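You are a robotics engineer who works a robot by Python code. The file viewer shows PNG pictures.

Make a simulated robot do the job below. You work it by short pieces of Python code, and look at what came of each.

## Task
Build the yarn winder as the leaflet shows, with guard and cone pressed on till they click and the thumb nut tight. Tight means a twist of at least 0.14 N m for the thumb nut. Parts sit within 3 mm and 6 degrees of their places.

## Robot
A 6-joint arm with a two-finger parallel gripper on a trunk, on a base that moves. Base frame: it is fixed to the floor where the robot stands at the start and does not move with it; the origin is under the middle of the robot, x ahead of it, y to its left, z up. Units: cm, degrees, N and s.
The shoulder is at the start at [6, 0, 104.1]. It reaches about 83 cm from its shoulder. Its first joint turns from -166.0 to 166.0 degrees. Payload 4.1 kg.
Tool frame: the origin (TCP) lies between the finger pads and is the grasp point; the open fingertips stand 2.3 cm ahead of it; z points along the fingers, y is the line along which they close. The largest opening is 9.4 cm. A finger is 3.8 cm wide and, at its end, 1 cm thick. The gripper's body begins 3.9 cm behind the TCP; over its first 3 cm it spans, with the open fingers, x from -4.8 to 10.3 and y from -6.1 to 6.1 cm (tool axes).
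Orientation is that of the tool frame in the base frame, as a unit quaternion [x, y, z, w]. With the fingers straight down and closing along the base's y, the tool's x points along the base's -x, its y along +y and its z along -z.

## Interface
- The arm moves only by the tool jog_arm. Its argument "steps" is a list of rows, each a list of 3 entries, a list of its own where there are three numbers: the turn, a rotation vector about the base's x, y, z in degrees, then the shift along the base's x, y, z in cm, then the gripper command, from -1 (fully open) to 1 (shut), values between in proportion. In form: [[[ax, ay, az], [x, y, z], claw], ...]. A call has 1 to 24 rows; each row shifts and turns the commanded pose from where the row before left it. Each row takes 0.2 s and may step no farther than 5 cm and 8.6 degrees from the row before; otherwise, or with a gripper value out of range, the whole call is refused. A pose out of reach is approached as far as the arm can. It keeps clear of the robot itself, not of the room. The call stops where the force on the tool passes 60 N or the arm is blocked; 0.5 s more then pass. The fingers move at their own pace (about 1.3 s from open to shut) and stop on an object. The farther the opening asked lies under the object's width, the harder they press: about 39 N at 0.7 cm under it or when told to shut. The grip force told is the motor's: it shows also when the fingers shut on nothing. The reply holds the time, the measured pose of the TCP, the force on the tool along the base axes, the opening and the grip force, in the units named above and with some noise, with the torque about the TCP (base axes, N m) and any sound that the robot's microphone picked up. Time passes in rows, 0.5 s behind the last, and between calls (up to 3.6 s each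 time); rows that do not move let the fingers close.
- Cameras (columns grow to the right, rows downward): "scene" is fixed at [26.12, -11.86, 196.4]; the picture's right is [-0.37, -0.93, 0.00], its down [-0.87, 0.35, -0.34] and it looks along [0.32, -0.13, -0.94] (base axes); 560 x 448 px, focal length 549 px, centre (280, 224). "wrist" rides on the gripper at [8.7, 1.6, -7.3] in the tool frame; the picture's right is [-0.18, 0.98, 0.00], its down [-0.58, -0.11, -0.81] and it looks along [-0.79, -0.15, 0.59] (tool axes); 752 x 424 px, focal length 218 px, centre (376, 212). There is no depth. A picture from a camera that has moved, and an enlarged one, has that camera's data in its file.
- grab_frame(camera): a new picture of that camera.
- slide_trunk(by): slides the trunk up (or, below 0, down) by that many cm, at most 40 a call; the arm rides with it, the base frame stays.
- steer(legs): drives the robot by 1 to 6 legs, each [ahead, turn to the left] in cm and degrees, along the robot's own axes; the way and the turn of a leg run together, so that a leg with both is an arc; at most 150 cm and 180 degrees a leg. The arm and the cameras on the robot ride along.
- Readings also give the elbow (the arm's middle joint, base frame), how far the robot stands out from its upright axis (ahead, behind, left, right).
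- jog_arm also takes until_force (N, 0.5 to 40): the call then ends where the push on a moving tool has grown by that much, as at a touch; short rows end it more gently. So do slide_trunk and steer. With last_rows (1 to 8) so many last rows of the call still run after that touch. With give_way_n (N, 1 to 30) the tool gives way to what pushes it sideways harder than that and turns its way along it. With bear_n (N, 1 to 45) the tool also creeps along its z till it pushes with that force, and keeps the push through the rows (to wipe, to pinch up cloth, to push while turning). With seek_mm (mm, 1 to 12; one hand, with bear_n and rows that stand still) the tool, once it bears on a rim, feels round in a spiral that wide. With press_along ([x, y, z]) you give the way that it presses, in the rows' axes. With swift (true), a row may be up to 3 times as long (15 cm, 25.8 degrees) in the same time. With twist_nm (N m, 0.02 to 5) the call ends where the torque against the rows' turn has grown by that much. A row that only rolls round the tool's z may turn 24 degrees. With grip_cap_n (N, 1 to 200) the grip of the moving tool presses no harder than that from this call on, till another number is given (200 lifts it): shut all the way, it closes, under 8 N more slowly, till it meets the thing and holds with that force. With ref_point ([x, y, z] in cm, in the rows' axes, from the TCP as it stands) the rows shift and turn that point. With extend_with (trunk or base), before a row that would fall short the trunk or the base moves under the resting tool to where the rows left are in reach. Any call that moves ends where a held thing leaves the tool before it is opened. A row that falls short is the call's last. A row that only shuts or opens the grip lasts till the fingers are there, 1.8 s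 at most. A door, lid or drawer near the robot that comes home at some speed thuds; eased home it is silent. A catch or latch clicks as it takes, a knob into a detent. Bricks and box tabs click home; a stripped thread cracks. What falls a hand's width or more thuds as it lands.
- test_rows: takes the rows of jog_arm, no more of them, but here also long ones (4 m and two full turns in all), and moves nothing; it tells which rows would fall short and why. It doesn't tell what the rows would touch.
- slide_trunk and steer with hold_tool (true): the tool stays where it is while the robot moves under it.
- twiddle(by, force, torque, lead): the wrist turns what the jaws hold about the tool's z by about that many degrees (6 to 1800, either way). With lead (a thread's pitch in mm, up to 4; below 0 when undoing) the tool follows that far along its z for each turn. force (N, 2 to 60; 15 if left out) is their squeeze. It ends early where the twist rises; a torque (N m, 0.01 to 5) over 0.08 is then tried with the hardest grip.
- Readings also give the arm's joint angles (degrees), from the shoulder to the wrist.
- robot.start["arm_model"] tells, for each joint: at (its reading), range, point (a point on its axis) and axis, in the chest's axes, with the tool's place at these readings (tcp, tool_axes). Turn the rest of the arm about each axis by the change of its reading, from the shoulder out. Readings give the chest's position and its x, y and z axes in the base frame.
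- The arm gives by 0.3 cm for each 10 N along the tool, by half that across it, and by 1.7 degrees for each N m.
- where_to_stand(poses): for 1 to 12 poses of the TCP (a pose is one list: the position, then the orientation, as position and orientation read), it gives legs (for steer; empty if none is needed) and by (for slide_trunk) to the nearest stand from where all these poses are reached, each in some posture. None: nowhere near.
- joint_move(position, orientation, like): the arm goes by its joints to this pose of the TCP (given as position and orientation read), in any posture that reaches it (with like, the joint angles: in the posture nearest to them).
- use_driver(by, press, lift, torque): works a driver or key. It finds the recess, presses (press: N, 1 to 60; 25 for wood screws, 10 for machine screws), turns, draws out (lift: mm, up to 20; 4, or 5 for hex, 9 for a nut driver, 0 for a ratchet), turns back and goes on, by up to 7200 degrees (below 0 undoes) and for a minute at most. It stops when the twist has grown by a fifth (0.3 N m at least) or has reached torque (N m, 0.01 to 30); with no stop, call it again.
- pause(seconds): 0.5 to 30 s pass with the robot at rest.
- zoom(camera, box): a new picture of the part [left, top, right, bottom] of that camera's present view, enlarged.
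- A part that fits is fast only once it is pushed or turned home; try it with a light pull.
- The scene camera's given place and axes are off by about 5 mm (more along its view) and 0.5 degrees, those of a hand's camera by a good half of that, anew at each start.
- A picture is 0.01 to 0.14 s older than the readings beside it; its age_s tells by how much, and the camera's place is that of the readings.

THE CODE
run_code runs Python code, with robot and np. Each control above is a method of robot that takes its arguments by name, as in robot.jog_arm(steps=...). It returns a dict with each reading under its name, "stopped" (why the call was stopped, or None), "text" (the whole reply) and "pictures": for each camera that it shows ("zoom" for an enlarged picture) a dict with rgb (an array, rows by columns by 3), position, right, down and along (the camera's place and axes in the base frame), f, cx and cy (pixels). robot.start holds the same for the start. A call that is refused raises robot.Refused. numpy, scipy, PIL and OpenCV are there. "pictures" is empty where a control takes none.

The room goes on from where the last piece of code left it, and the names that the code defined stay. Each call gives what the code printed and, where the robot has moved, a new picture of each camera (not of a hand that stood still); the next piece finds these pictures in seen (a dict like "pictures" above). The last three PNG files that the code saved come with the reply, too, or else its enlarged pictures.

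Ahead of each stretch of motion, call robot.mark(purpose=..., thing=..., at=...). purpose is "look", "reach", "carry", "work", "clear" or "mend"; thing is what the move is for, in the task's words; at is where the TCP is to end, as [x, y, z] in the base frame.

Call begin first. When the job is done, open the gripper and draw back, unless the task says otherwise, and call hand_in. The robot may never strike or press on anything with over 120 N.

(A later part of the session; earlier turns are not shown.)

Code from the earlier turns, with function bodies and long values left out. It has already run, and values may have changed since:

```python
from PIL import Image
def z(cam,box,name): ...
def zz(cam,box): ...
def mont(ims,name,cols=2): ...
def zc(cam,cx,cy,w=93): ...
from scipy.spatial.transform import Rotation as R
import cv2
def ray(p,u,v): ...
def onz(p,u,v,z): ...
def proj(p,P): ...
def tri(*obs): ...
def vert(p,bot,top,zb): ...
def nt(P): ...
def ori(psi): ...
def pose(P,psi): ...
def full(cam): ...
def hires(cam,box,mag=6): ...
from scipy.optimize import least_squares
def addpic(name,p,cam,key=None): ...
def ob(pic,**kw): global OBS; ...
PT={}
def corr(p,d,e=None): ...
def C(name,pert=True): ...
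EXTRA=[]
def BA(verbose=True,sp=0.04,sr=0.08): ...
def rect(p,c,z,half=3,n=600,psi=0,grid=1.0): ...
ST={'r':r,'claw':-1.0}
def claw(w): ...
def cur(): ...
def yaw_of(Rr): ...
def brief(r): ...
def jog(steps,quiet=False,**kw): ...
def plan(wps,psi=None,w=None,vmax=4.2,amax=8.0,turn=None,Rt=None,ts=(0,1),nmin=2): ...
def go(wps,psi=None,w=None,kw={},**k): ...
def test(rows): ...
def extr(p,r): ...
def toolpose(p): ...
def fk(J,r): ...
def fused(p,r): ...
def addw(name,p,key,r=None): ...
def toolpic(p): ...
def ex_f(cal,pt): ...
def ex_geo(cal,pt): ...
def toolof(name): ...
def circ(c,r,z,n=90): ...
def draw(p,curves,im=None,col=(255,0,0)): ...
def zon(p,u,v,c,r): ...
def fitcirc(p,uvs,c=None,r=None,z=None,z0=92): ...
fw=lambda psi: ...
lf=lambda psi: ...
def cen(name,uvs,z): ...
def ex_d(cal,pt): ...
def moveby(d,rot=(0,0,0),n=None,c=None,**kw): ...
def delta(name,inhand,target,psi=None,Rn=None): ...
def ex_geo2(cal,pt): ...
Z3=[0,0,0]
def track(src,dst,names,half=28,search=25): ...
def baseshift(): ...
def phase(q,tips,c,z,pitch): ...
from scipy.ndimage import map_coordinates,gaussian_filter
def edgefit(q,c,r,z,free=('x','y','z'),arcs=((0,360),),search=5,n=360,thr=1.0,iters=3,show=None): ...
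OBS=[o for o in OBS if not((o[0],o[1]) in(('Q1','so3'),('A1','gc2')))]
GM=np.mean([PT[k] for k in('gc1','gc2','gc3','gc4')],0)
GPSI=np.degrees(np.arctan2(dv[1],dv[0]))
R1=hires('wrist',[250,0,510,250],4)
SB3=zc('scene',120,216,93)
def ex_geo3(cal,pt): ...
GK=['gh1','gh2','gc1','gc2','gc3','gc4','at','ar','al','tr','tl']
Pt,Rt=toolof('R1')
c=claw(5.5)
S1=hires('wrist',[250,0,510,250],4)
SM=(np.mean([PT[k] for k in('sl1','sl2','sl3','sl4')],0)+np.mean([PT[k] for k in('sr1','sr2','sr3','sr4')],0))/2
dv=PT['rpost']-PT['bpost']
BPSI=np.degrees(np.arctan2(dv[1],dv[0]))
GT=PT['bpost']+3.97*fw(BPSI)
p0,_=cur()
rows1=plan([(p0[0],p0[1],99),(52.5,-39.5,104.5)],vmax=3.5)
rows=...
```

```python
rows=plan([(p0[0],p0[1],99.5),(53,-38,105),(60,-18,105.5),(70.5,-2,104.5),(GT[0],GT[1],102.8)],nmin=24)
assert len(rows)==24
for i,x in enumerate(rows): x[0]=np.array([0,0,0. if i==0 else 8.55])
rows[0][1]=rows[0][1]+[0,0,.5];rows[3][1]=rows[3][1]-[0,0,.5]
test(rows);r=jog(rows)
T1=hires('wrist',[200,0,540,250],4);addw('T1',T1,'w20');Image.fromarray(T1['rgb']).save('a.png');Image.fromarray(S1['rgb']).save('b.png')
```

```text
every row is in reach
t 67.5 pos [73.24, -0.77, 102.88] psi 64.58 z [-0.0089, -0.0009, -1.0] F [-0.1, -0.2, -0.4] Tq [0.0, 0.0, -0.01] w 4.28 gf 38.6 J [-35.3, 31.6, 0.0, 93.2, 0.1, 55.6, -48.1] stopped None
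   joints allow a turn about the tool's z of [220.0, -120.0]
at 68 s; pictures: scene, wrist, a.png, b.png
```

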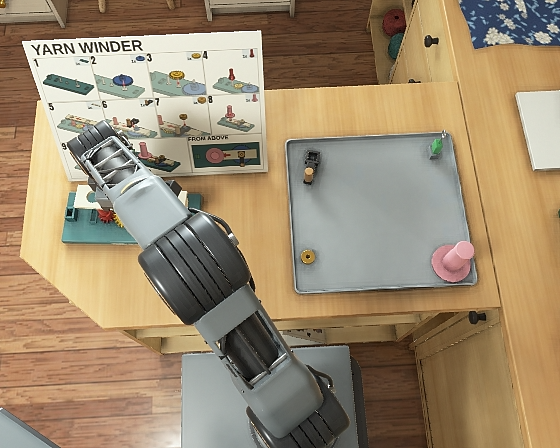

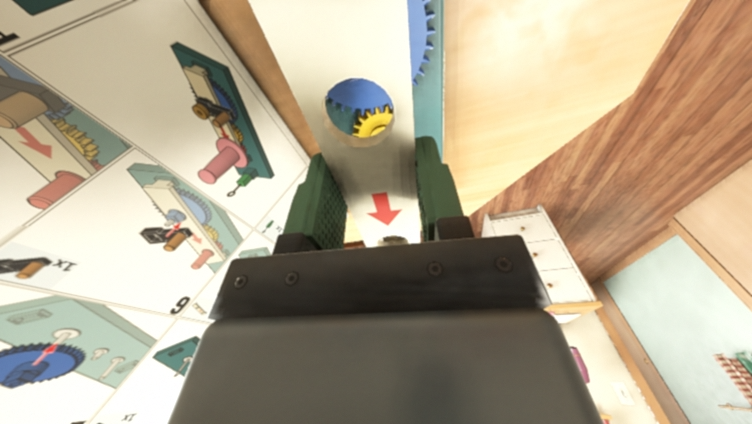

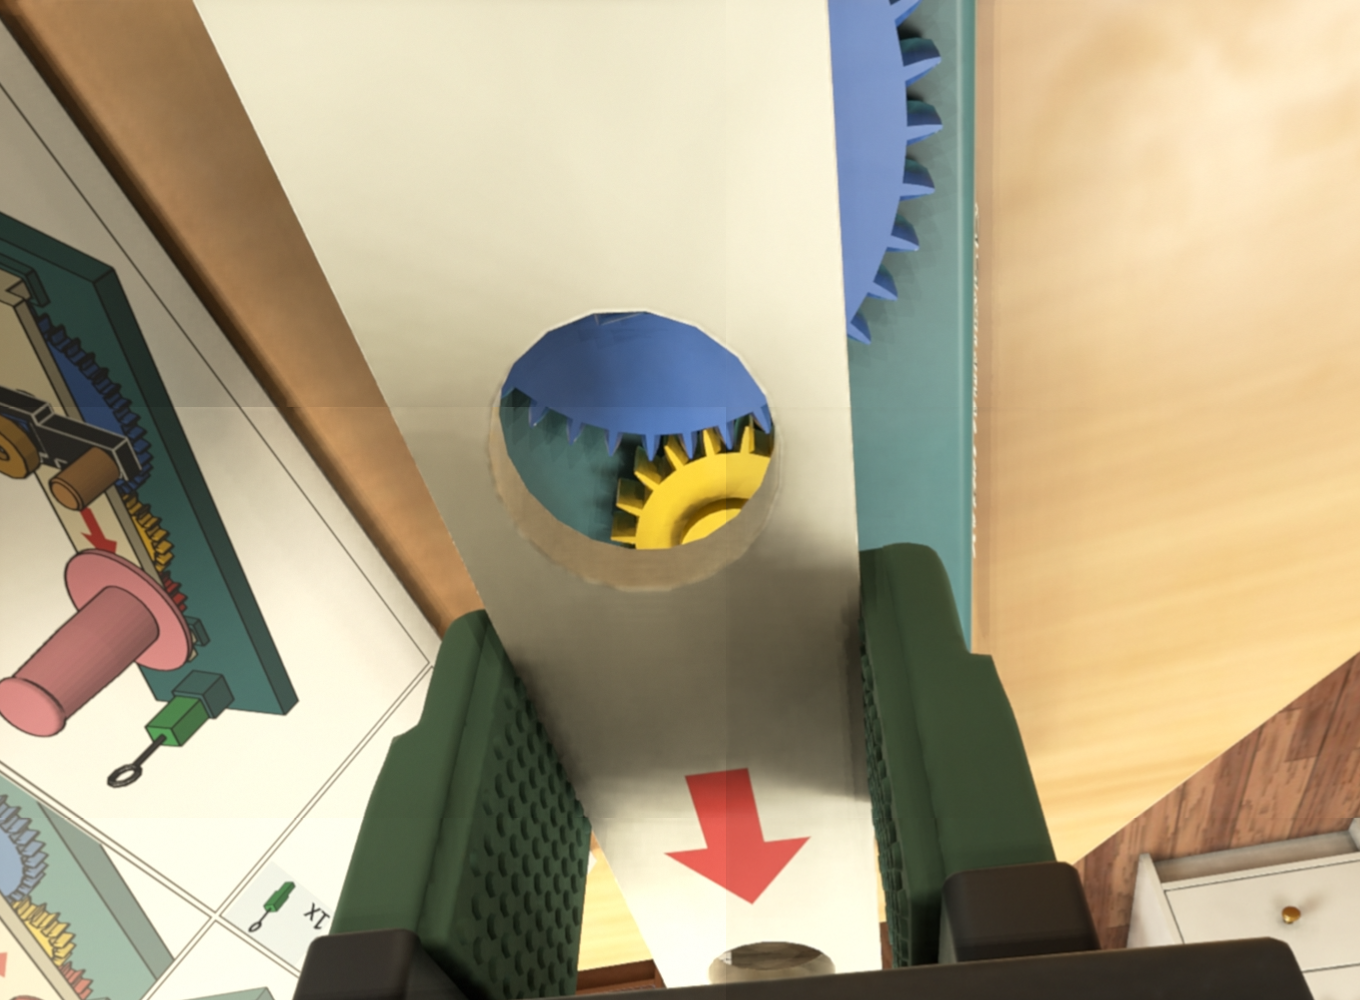

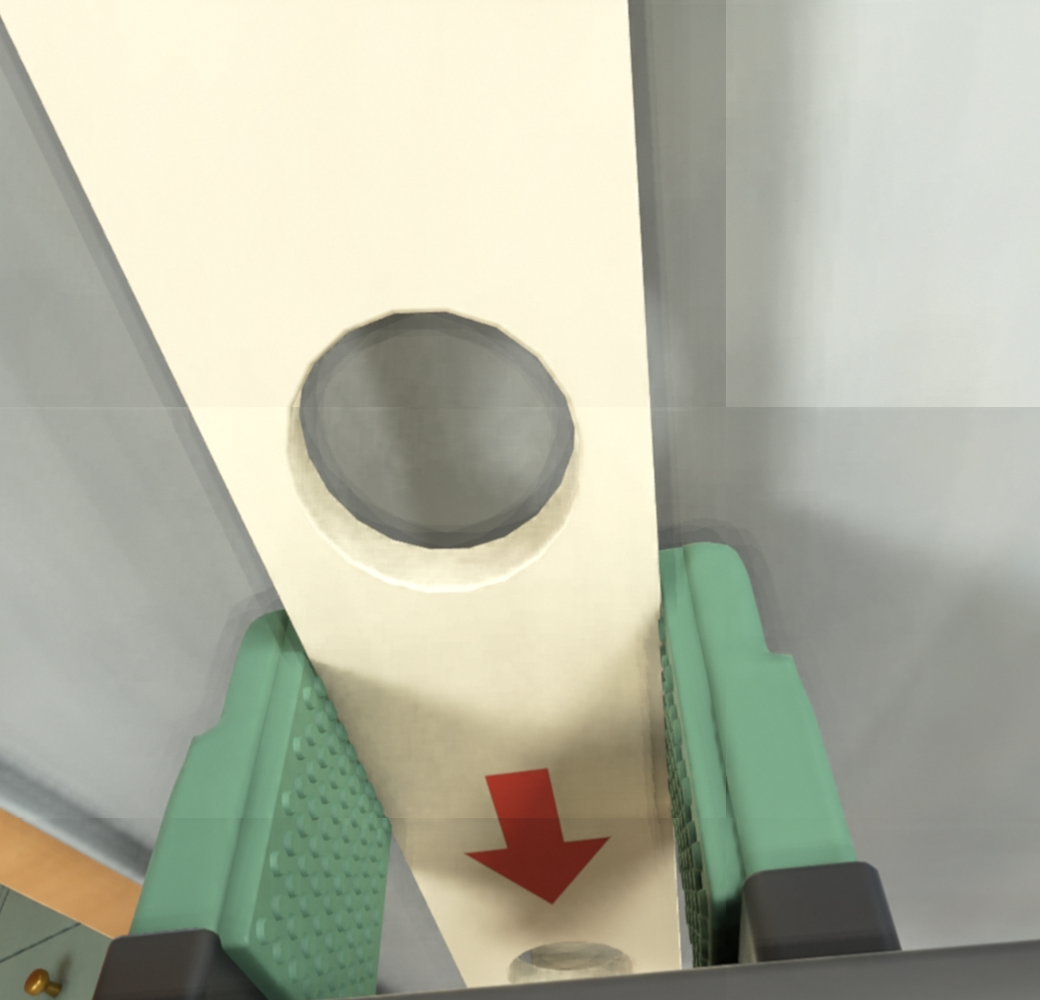

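```python
ob('S1',at=(552,904),ar=(611,837),al=(464,853),tr=(547,768),tl=(485,776))
ob('S1',gh1=cen('S1',[(430,308),(388,311),(335,335),(298,380),(286,440),(305,505),(360,568),(445,592),(520,572),(570,515),(581,455),(565,395),(520,345),(475,316)],93.02))
BA(sp=.07,sr=.1,verbose=[])
Pt,Rt=toolof('S1');GH={k:Rt.inv().apply(PT[k]-Pt) for k in GK};print(Pt,Rt.apply([0,0,1]).round(4).tolist(),GH)
SG=hires('scene',[55,170,210,250],6);addpic('SG',SG,'scene','S')
Pt,Rt=toolof('T1')
q=C('SG');cs=[Pt+Rt.apply(GH[k]) for k in('gc1','gc2','gc3','gc4','gc1')]
Image.fromarray(cv2.resize(draw(q,[np.array(cs)]),None,fx=1.5,fy=1.5,interpolation=cv2.INTER_CUBIC)).save('a.png')
q=C('T1');bp=PT['bpost'];yp=PT['ypost']
Image.fromarray(draw(q,[circ(bp,4.175,92.9),circ(yp,2.175,92.9),circ(yp,1.193,93.36)])).save('b.png')
```

```text
S1 r 1.515 err 0.044 [434.92 469.03]
[ 51.74 -41.88  94.29] [0.004, -0.0012, -1.0] {'gh1': array([ 4.  , -0.02,  1.26]), 'gh2': array([-7.01, -0.03,  1.24]), 'gc1': array([10.31, -2.17,  1.28]), 'gc2': array([10.26,  2.16,  1.28]), 'gc3': array([-10.27,   2.16,   1.24]), 'gc4': array([-10.26,  -2.24,   1.23]), 'at': array([-4.32, -0.01,  1.24]), 'ar': array([-2.54,  1.2 ,  1.25]), 'al': array([-2.54, -1.22,  1.24]), 'tr': array([-0.73,  0.43,  1.25]), 'tl': array([-0.72, -0.48,  1.24])}
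at 68 s; pictures: a.png, b.png
```

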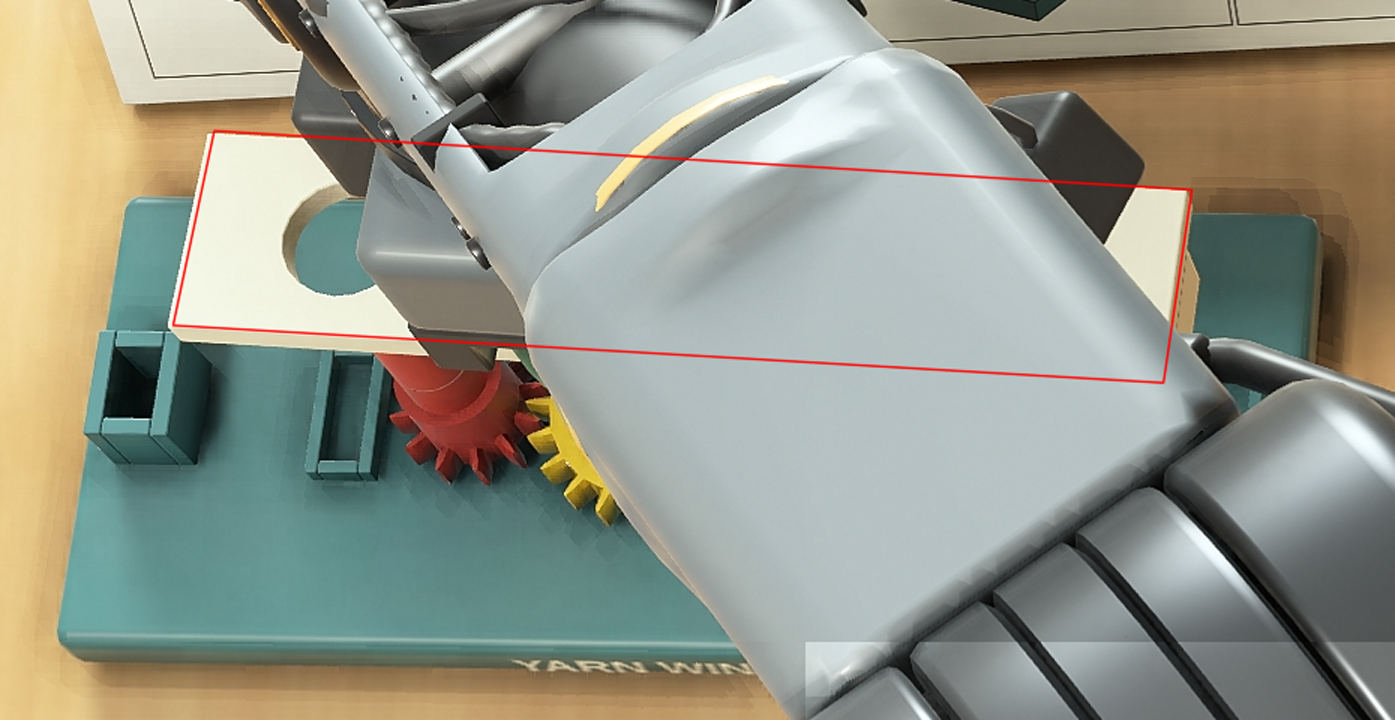

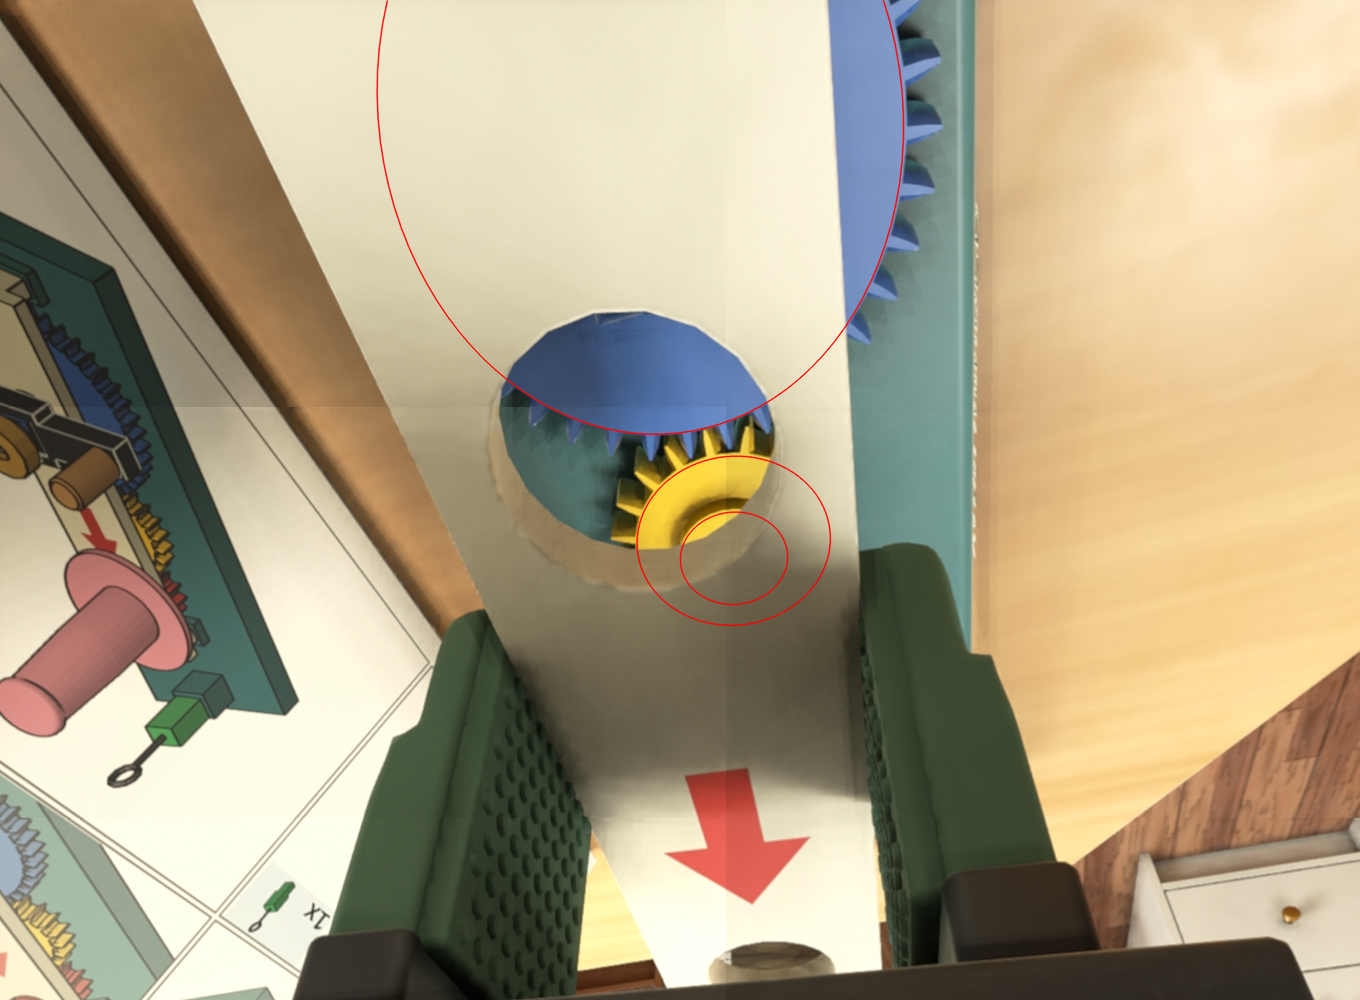

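```python
RG=R.from_euler('z',BPSI-GPSI,degrees=True)*toolof('S1')[1]
GMH=np.mean([GH[k] for k in('gc1','gc2','gc3','gc4')],0);print(GMH)
GTg=(GT+SM)/2
d,rot=delta('T1',GMH,[GTg[0],GTg[1],96.4],Rn=RG);print(d,rot)
c=ST['claw']
r=jog([[rot*.6,[d[0]*.6,d[1]*.6,-.7],c],[rot*.4,[d[0]*.4,d[1]*.4,-1.1],c],[Z3,[0,0,-1.3],c],[Z3,[0,0,-1.1],c],[Z3,[0,0,-.6],c],[Z3,[0,0,d[2]+4.8],c]])
U1=hires('wrist',[200,0,540,250],4);addw('U1',U1,'w21')
SG=hires('scene',[55,170,210,250],6);addpic('SG',SG,'scene','S')
Pt,Rt=toolof('U1')
q=C('SG');cs=[Pt+Rt.apply(GH[k]) for k in('gc1','gc2','gc3','gc4','gc1')]
Image.fromarray(cv2.resize(draw(q,[np.array(cs)]),None,fx=1.5,fy=1.5,interpolation=cv2.INTER_CUBIC)).save('a.png')
q=C('U1');Image.fromarray(draw(q,[circ(bp,4.175,92.9),circ(bp,.3,PT['bpost'][2])])).save('b.png')
```

```text
[ 0.01 -0.02  1.26]
[ 0.1   0.02 -5.26] [ 0.1  -0.22  2.79]
t 69.0 pos [73.43, -0.76, 97.76] psi 67.57 z [-0.0022, 0.0033, -1.0] F [-0.4, 0.3, -1.0] Tq [-0.01, 0.01, 0.03] w 4.28 gf 39.0 J [-35.1, 36.7, 0.0, 94.9, 0.3, 48.4, -51.4] stopped None
   joints allow a turn about the tool's z of [220.0, -120.0]
at 69 s; pictures: scene, wrist, a.png, b.png
```

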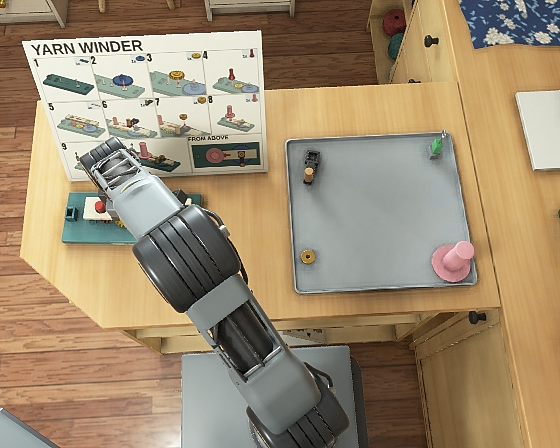

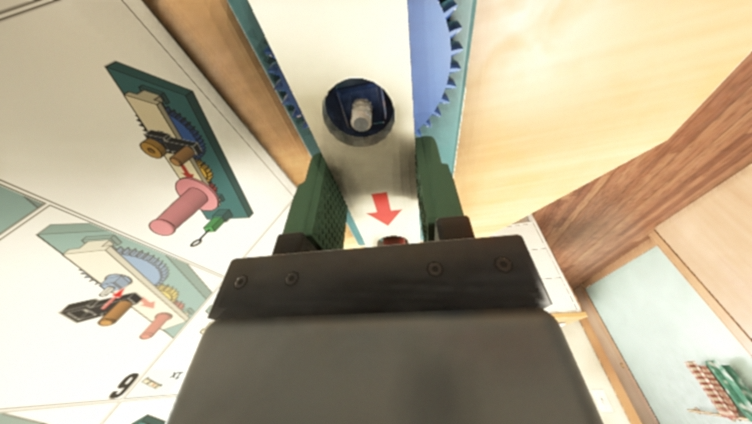

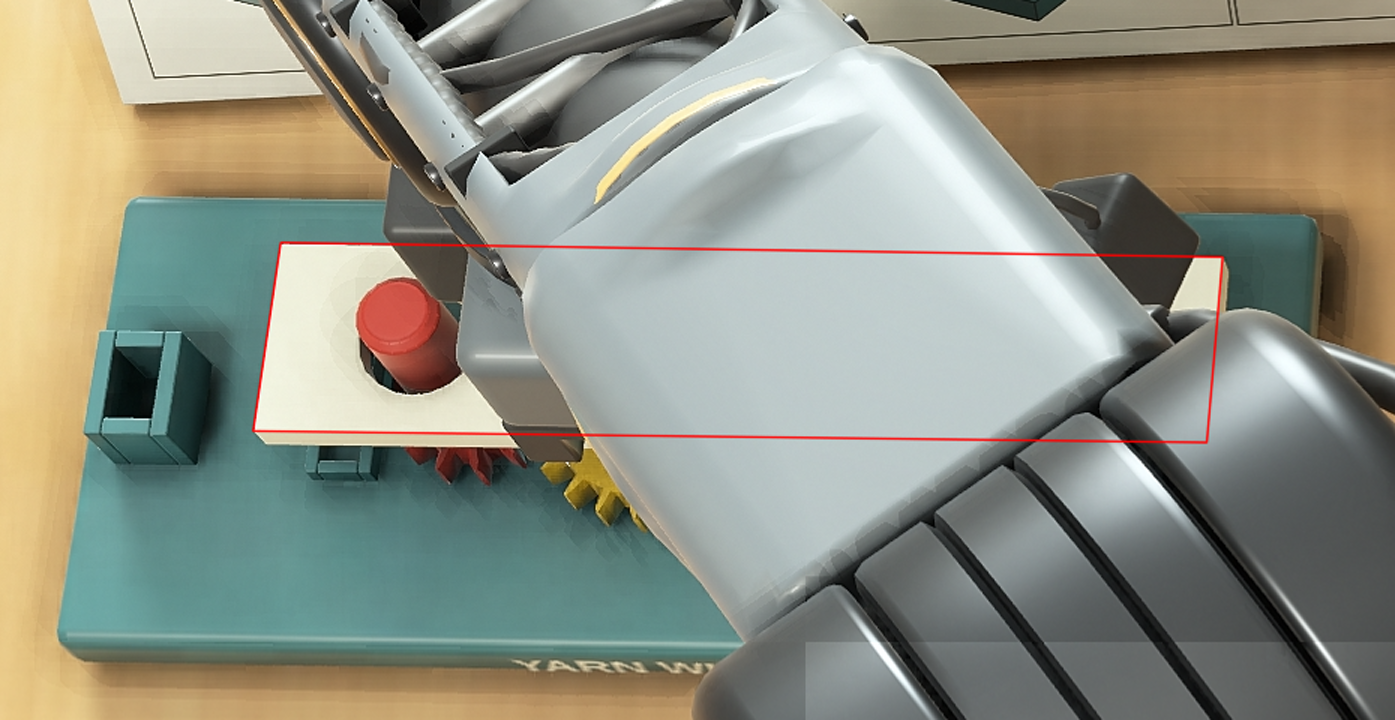

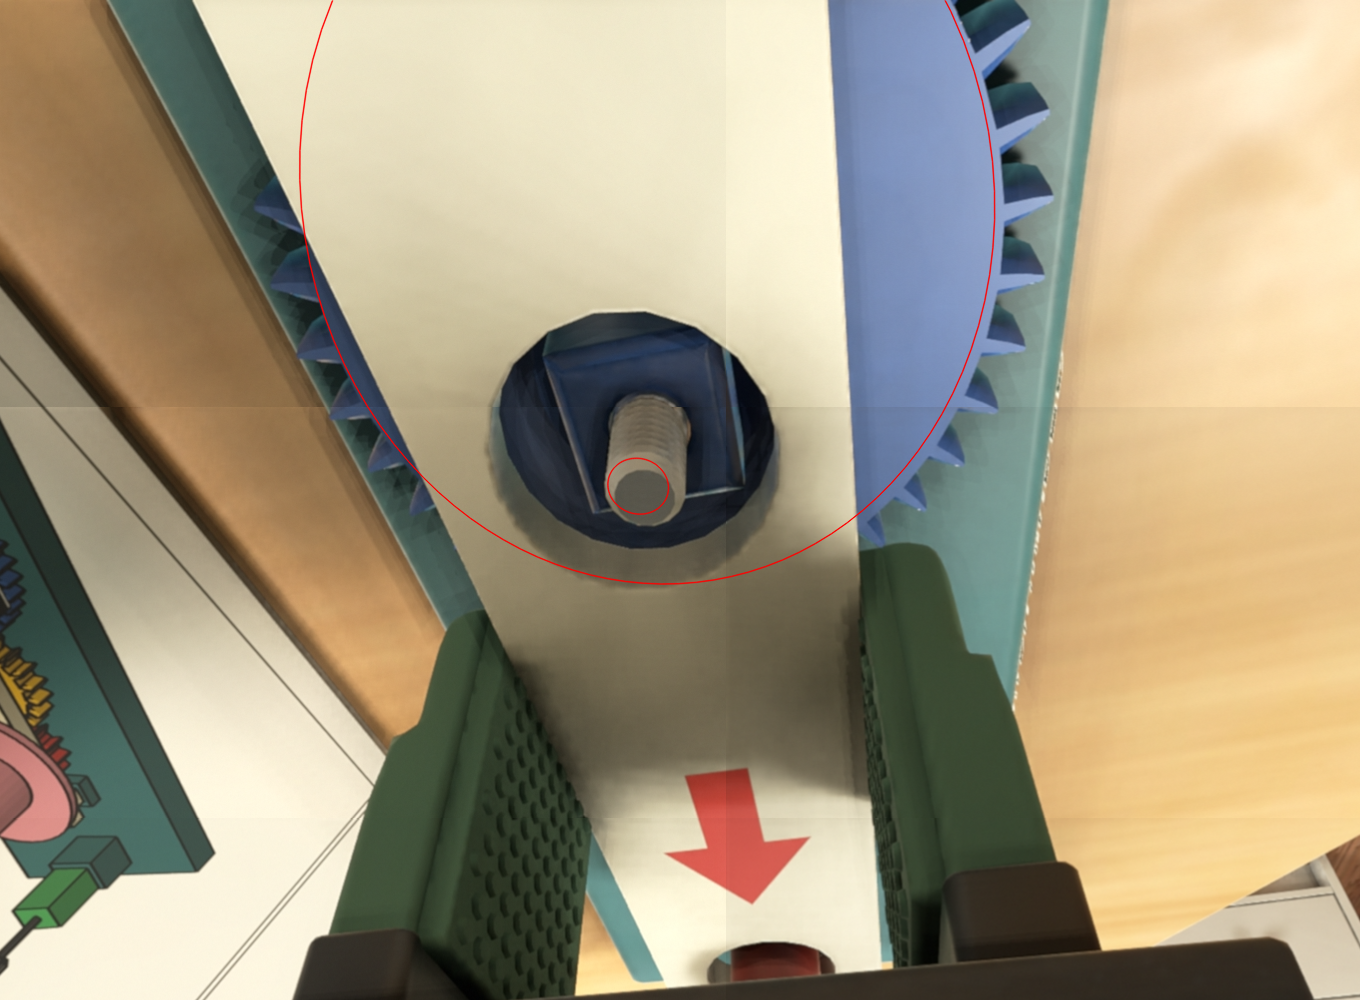

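```python
q=toolpic(U1)
e=edgefit(q,(4,0),4.175,4.8,search=12,thr=2,arcs=((60,135),(-130,-95)))
P0=onz(q,642,493,e['z']-4.0);e2=edgefit(q,P0,.29,e['z']-4.0,free=('x','y','r'),search=6)
def linefit(q,a,b,z,search=6,n=60):
    im=gaussian_filter(q['rgb'].astype(float),(1,1,0));a=np.array(a,float);b=np.array(b,float)
    uv=a+np.linspace(0,1,n)[:,None]*(b-a);t=(b-a)/np.linalg.norm(b-a);nr=np.array([t[1],-t[0]])
    s=np.arange(-search,search+.01,.25);S=uv[:,None]+nr*s[None,:,None]
    prof=np.stack([map_coordinates(im[...,k],[S[...,1]-.5,S[...,0]-.5],order=1,mode='nearest') for k in range(3)],-1)
    g=np.linalg.norm(np.gradient(prof,axis=1),axis=-1);off=s[g.argmax(1)];u=np.linspace(0,1,n)
    so=least_squares(lambda x:x[0]+x[1]*u-off,[np.median(off),0],loss='cauchy',f_scale=.5)
    A=onz(q,*(a+nr*so.x[0]),z);B=onz(q,*(b+nr*so.x.sum()),z);print(A.round(3).tolist(),B.round(3).tolist(),'ang %.2f'%(np.degrees(np.arctan2(*(B-A)[1::-1]))%180));return A,B
linefit(q,(193,2),(482,600),1.26);linefit(q,(828,2),(860,540),1.26)
zb_=e['z']+1.2
linefit(q,(105,2),(440,625),zb_);linefit(q,(1108,2),(1020,650),zb_)
q=C('SG');Pt,Rt=toolof('U1');zg=Pt[2]-1.26
A,B,D=onz(q,280/1.5,242.5/1.5,zg),onz(q,254/1.5,431/1.5,zg),onz(q,1224/1.5,257/1.5,zg)
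for X in(A,B,D): print(X,(X-GTg)@fw(BPSI),(X-GTg)@lf(BPSI))
print(Pt,yaw_of(Rt),Rt.apply([0,0,1]).round(4).tolist(),RG.apply([0,0,1]).round(4).tolist(),yaw_of(RG))
```

```text
{'x': 4.016, 'y': 0.099, 'r': 4.175, 'z': 4.654} n 79 med 0.19
{'x': 4.025, 'y': 0.123, 'r': 0.3, 'z': 0.654} n 334 med 0.41
[7.968, -2.191, 1.26] [2.753, -2.201, 1.26] ang 0.11
[7.133, 2.188, 1.26] [2.75, 2.187, 1.26] ang 0.01
[7.756, -5.199, 5.854] [-0.863, -5.238, 5.854] ang 0.26
[5.713, 5.48, 5.854] [-3.492, 5.417, 5.854] ang 0.39
[79.37  7.89 96.52] 10.352623478238552 -2.256702976243166
[75.28  9.55 96.52] 10.308777966485836 2.149437911671921
[ 71.38 -11.14  96.52] -10.293066109556086 -2.2216629711739935
[73.34 -0.77 97.78] 67.57690483140043 [-0.0015, 0.004, -1.0] [-0.0041, -0.0002, -1.0] 67.3689280785961
at 69 s; pictures: none, as the robot has not moved
```

```python
robot.mark(purpose='carry',thing='guard',at=[73.3,-.8,95.5])
d=.10*lf(BPSI)-.025*fw(BPSI)
rows=[[[-.14,.08,-.26],[d[0],d[1],-.3],c]]+[[Z3,[0,0,-.4],c]]*2+[[Z3,[0,0,-.2],c]]*2+[[Z3,[0,0,-.12],c]]*10
r=jog(rows,until_force=7)
V1=hires('wrist',[200,0,540,250],4);addw('V1',V1,'w22');Image.fromarray(V1['rgb']).save('a.png')
q=toolpic(V1)
e=edgefit(q,(4,0),4.175,3.0,search=25,thr=2,arcs=((60,135),(-130,-95)))
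```

```text
t 72.1 pos [73.28, -0.79, 95.53] psi 67.25 z [-0.0033, -0.0022, -1.0] F [0.7, -0.1, 0.9] Tq [-0.11, 0.09, 0.12] w 4.28 gf 39.2 J [-35.2, 38.9, 0.0, 95.2, 0.1, 46.1, -50.8] stopped stopped in row 13: the force on the tool changed by as much as was asked; the commanded pose now lies on the row's line, as far along as the tool got
   joints allow a turn about the tool's z of [220.0, -120.0]
   heard snap
   stopped in row 13 the force on the tool changed by as much as was asked; the commanded pose now lies on the row's line, as far along as the tool got
{'x': 3.982, 'y': -0.039, 'r': 4.175, 'z': 2.604} n 86 med 0.26
at 72 s; pictures: scene, wrist, a.png
```

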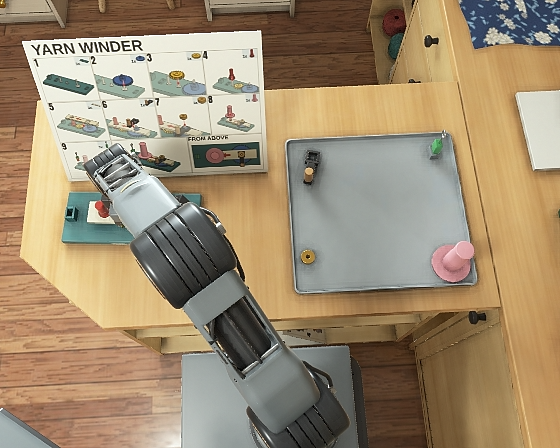

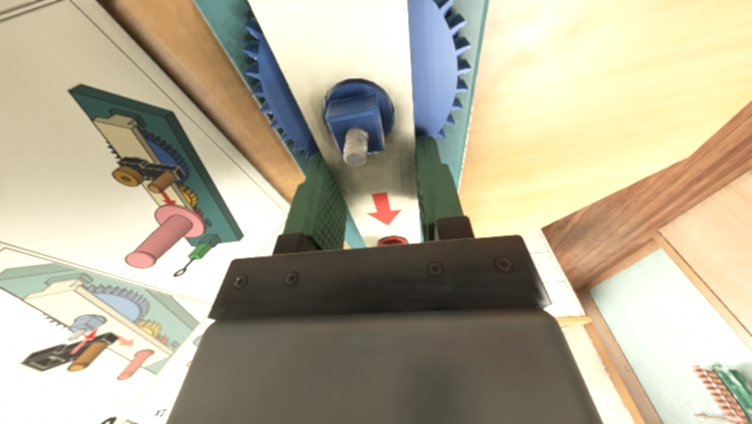

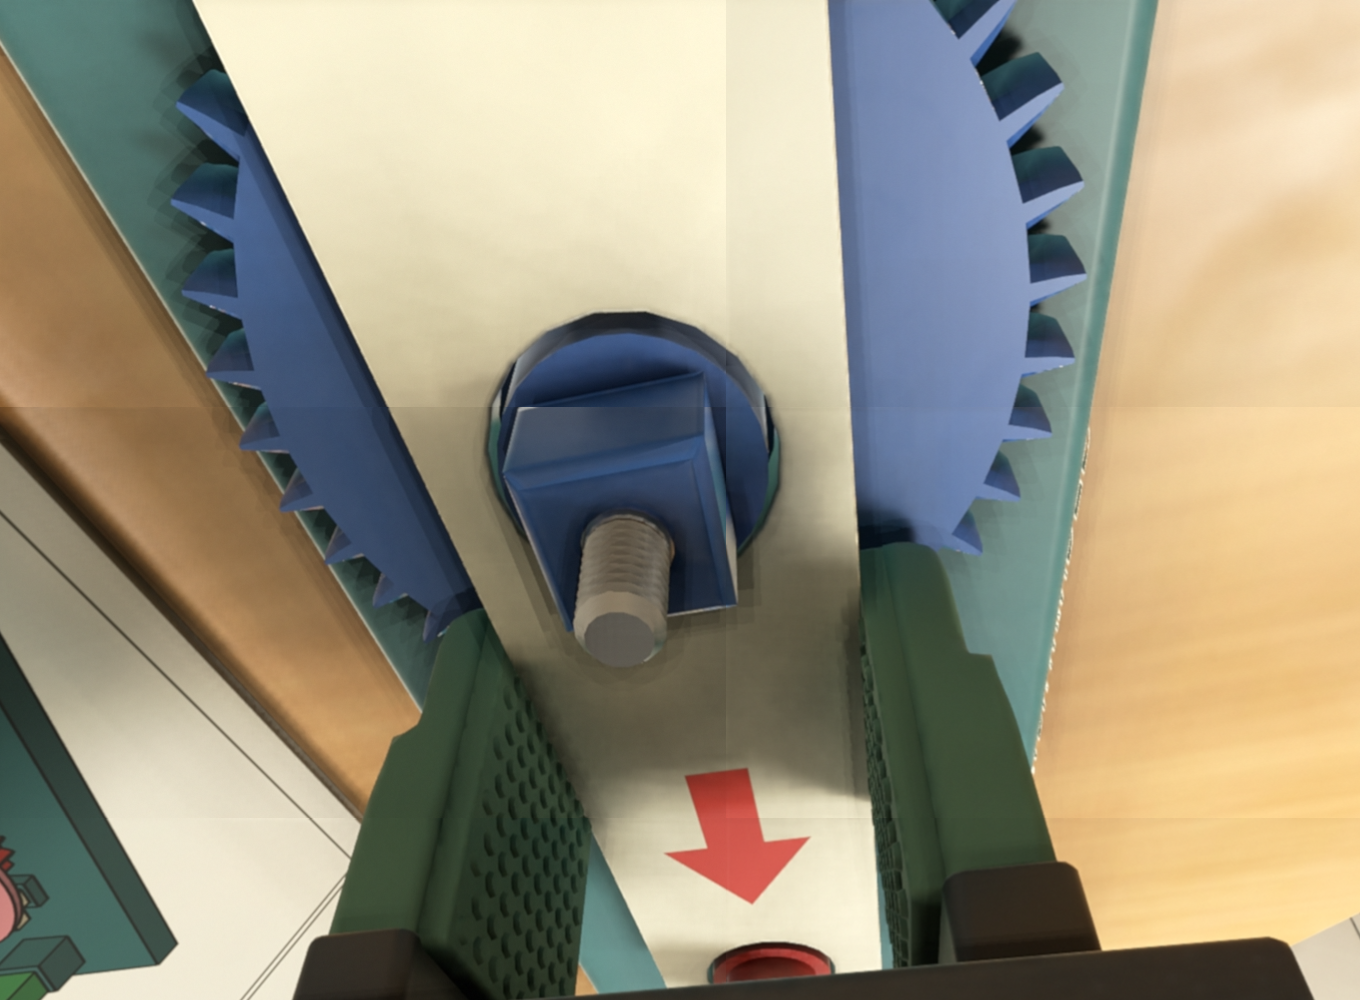

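```python
robot.mark(purpose='work',thing='guard',at=[73.3,-.8,95.4])
r=jog([[Z3,[0,0,-.1],c]]*10,until_force=22)
V2=hires('wrist',[200,0,540,250],4);q=toolpic(V2)
e=edgefit(q,(4,0),4.175,2.55,search=12,thr=2,arcs=((60,135),(-130,-95)))
Image.fromarray(V2['rgb']).save('a.png')
```

```text
t 75.0 pos [73.28, -0.79, 95.53] psi 67.25 z [-0.0033, -0.0022, -1.0] F [-1.5, -0.4, 0.0] Tq [0.01, 0.0, 0.0] w 4.28 gf 39.1 J [-35.2, 38.9, 0.0, 95.2, 0.1, 46.1, -50.8] stopped stopped in row 10: the force on the tool changed by as much as was asked; the commanded pose now lies on the row's line, as far along as the tool got
   joints allow a turn about the tool's z of [220.0, -120.0]
   stopped in row 10 the force on the tool changed by as much as was asked; the commanded pose now lies on the row's line, as far along as the tool got
{'x': 3.982, 'y': -0.038, 'r': 4.175, 'z': 2.605} n 86 med 0.33
at 75 s; pictures: scene, wrist, a.png
```

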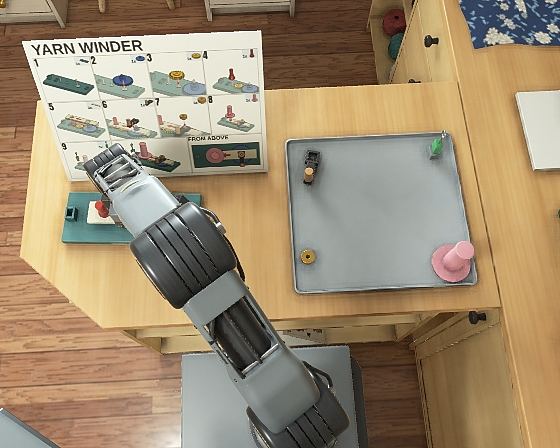

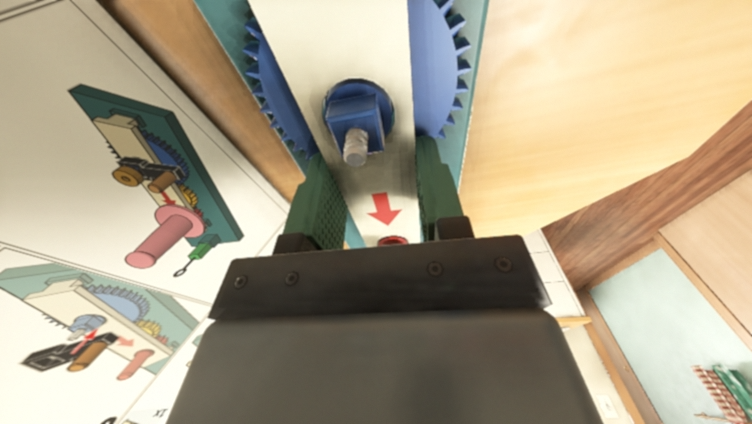

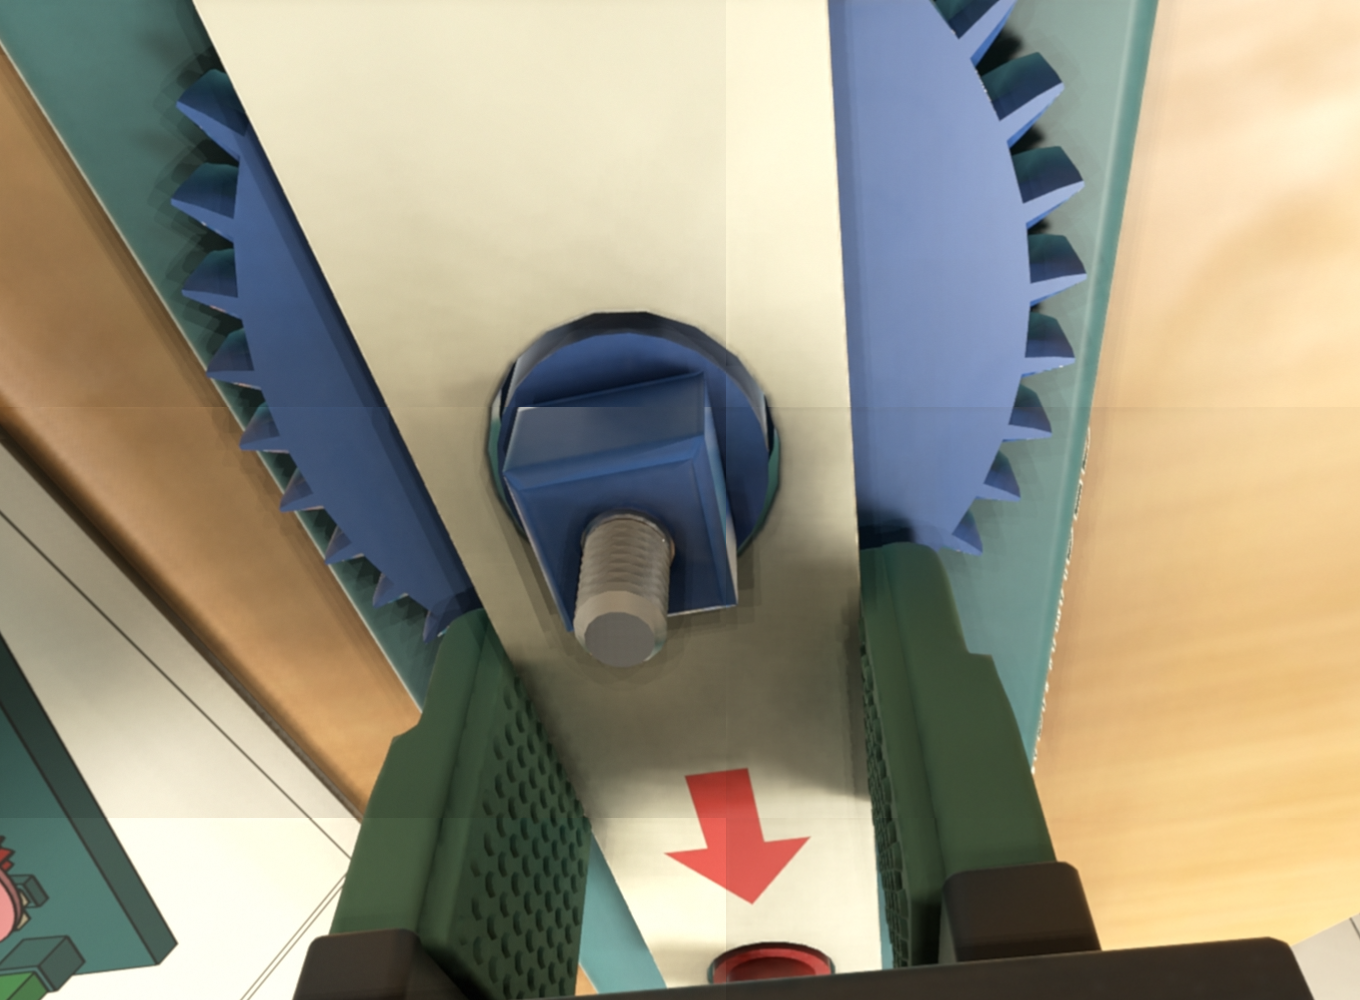

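```python
r=jog([[Z3,[0,0,.08],c]]*2+[[Z3,Z3,c]]*3)
V3=hires('wrist',[200,0,540,250],4);q=toolpic(V3)
e=edgefit(q,(4,0),4.175,2.65,search=12,thr=2,arcs=((60,135),(-130,-95)))
Image.fromarray(V3['rgb'][::2,::2]).save('a.png')
```

```text
t 76.0 pos [73.28, -0.79, 95.53] psi 67.25 z [-0.0033, -0.0022, -1.0] F [-0.6, -1.1, -3.4] Tq [-0.02, -0.01, 0.01] w 4.28 gf 38.7 J [-35.2, 38.9, 0.0, 95.2, 0.0, 46.1, -50.8] stopped None
   mean force [-0.23, -0.35, -2.69]
   joints allow a turn about the tool's z of [220.0, -120.0]
{'x': 3.981, 'y': -0.038, 'r': 4.175, 'z': 2.605} n 84 med 0.31
at 76 s; pictures: scene, wrist, a.png
```

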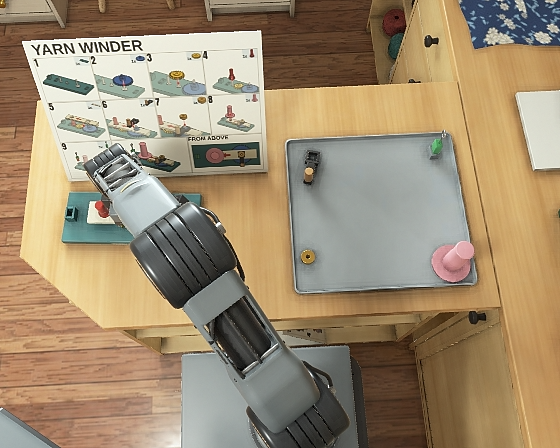

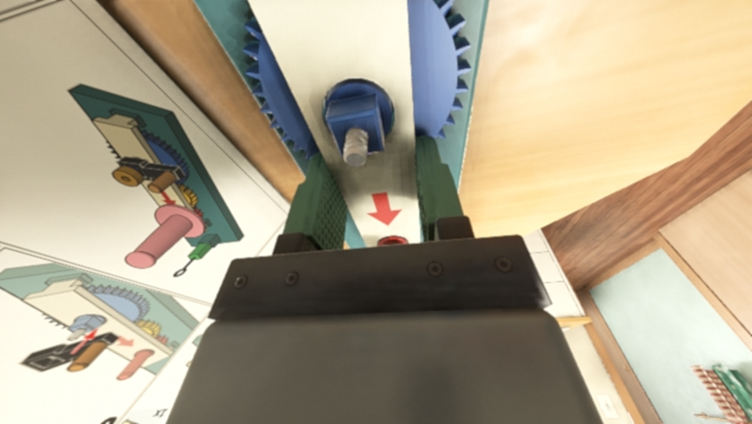

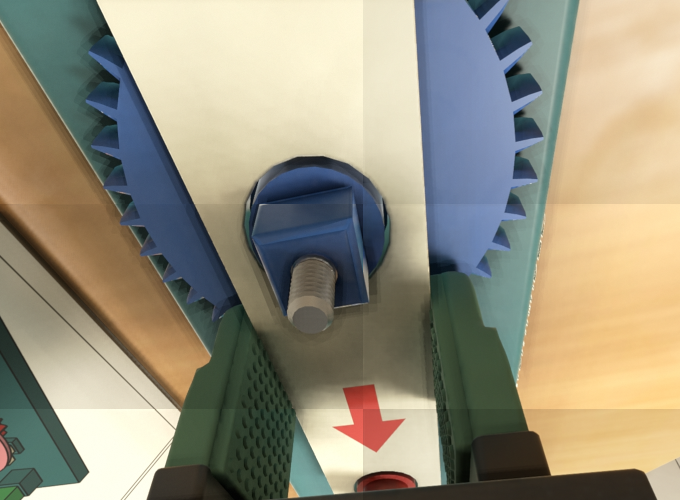

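```python
robot.mark(purpose='clear',thing='guard',at=[73.3,-.8,101.5])
jog([[Z3,[0,0,-.1],claw(5.6)],[Z3,Z3,claw(5.6)]],quiet=True)
CK=['ck1','ck2','ck3','ck4'];CM=np.mean([PT[k] for k in CK],0)
dv=(PT['ck1']+PT['ck4'])-(PT['ck2']+PT['ck3']);CPSI=np.degrees(np.arctan2(dv[1],dv[0]));print(CM,CPSI)
robot.mark(purpose='reach',thing='crank',at=[CM[0],CM[1],93.2])
p0,_=cur()
rows=plan([(p0[0],p0[1],100),(71.5,-5,102.8),(68,-22,103),(72,-36.5,101),(CM[0],CM[1],98.2)],CPSI,4.4,ts=(.22,.92))
for i in range(4): rows[i][2]=claw(5.6)
print(len(rows));r=jog(rows)
X1=hires('wrist',[290,0,470,215],5);addw('X1',X1,'w23');Image.fromarray(X1['rgb']).save('a.png')
SG=hires('scene',[55,180,210,250],6);addpic('SG2',SG,'scene','S');Image.fromarray(SG['rgb']).save('b.png')
```

```text
[ 73.2  -38.13  91.68] -32.103044139662195
18
t 81.0 pos [73.17, -38.08, 98.08] psi -32.27 z [0.0038, -0.0011, -1.0] F [-0.2, 0.3, -0.2] Tq [0.01, -0.01, 0.0] w 4.37 gf 0.0 J [7.6, 41.2, 0.0, 85.8, 0.0, 52.7, 5.8] stopped None
   joints allow a turn about the tool's z of [160.0, -170.0]
at 81 s; pictures: scene, wrist, a.png, b.png
```

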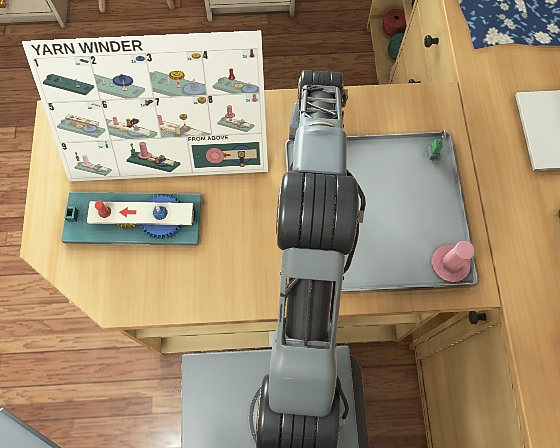

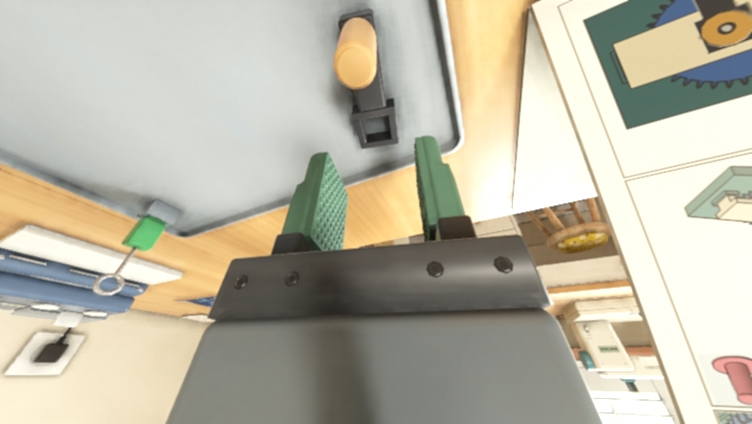

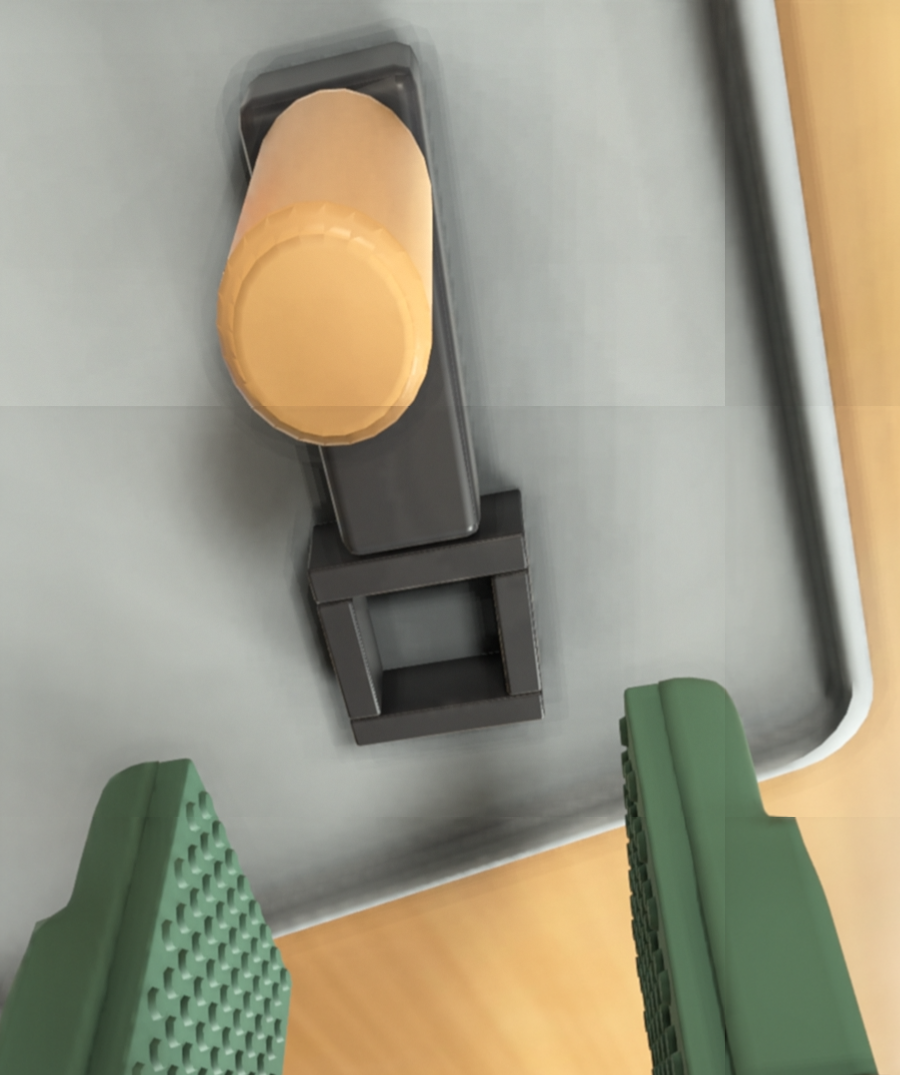

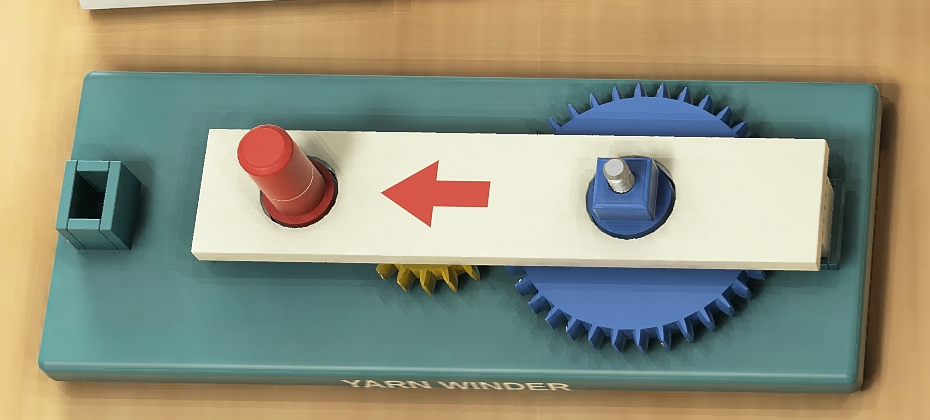

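```python
ob('X1',ck1=(357,745),ck2=(309,570),ck3=(525,533),ck4=(543,718),knob=(324,336))
ob('SG2',bG1=(814,262),bG2=(828,139),bG3=(209,129),bG4=(192,252),bat=(381,193),bar=(431,228),bal=(439,160),btr=(489,207),btl=(490,181),bred=(263,148))
BA(sp=.07,sr=.1,verbose=CK+['knob'])
Pt,Rt=toolof('X1');print('tcp',Pt,yaw_of(Rt),Rt.apply([0,0,1]).round(4).tolist())
for k in CK+['knob']: print(k,Rt.inv().apply(PT[k]-Pt))
CM=np.mean([PT[k] for k in CK],0);dv=(PT['ck1']+PT['ck4'])-(PT['ck2']+PT['ck3']);CPSI=np.degrees(np.arctan2(dv[1],dv[0]));print(CM,CPSI)
d,rot=delta('X1',[0,0,0],[CM[0],CM[1],93.25],CPSI);print(d,rot)
assert np.abs(d[:2]).max()<.4
c=claw(4.0)
jog([[rot*[.6,.6,1],[d[0],d[1],-1.6],c],[Z3,[0,0,-1.8],c],[Z3,[0,0,-1.0],c],[Z3,[0,0,d[2]+4.4],c]],quiet=True)
r=jog([[Z3,Z3,1]])
Y1=hires('wrist',[290,30,470,235],5);addw('Y1',Y1,'w24');Image.fromarray(Y1['rgb']).save('a.png')
```

```text
wrist [ 0.04 -0.12  0.09  0.07 -0.31 -0.07] +- [0.02 0.03 0.04 0.08 0.06 0.06]
scene [ 0.04  0.33  0.32  0.06 -0.04 -0.07] +- [0.23 0.27 0.09 0.14 0.11 0.05]
knob [ 68.82 -35.29  95.12] +- [0.04 0.03 0.06] 3
ck1 [ 73.63 -40.08  91.66] +- [0.04 0.03 0.06] 7
ck2 [ 71.25 -38.56  91.67] +- [0.04 0.03 0.06] 7
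ck3 [ 72.79 -36.2   91.64] +- [0.04 0.03 0.07] 6
ck4 [ 75.16 -37.71  91.67] +- [0.05 0.03 0.07] 6
  big ('s_baseL', 'sl4', 303.0, 156.0) [-2.19  1.2 ]
  big ('H1', 'sl1', 961.0, 131.0) [-2.03  0.61]
  big ('H1', 'sl4', 787.0, 397.0) [-2.44  0.32]
  big ('P1', 'sl1', 815.0, 131.0) [-2.58 -0.11]
  big ('P1', 'sl4', 828.0, 293.0) [ 2.4  -1.78]
tcp [ 73.19 -38.09  98.14] -32.21564499788767 [0.0036, -0.0012, -1.0]
ck1 [-1.41 -1.46  6.48]
ck2 [ 1.42 -1.44  6.46]
ck3 [1.37 1.38 6.49]
ck4 [-1.44  1.37  6.48]
knob [5.2  0.04 3.  ]
[ 73.21 -38.14  91.66] -32.54405614440924
[ 0.02 -0.05 -4.89] [ 0.07  0.21 -0.33]
t 83.2 pos [73.21, -38.05, 93.32] psi -32.27 z [0.0019, -0.0006, -1.0] F [0.6, 0.3, 0.2] Tq [0.0, -0.01, -0.01] w 2.79 gf 39.0 J [7.7, 46.5, 0.0, 85.8, 0.0, 47.5, 5.9] stopped None
   mean force [0.0, -0.21, 0.01]
   joints allow a turn about the tool's z of [160.0, -170.0]
at 83 s; pictures: scene, wrist, a.png
```

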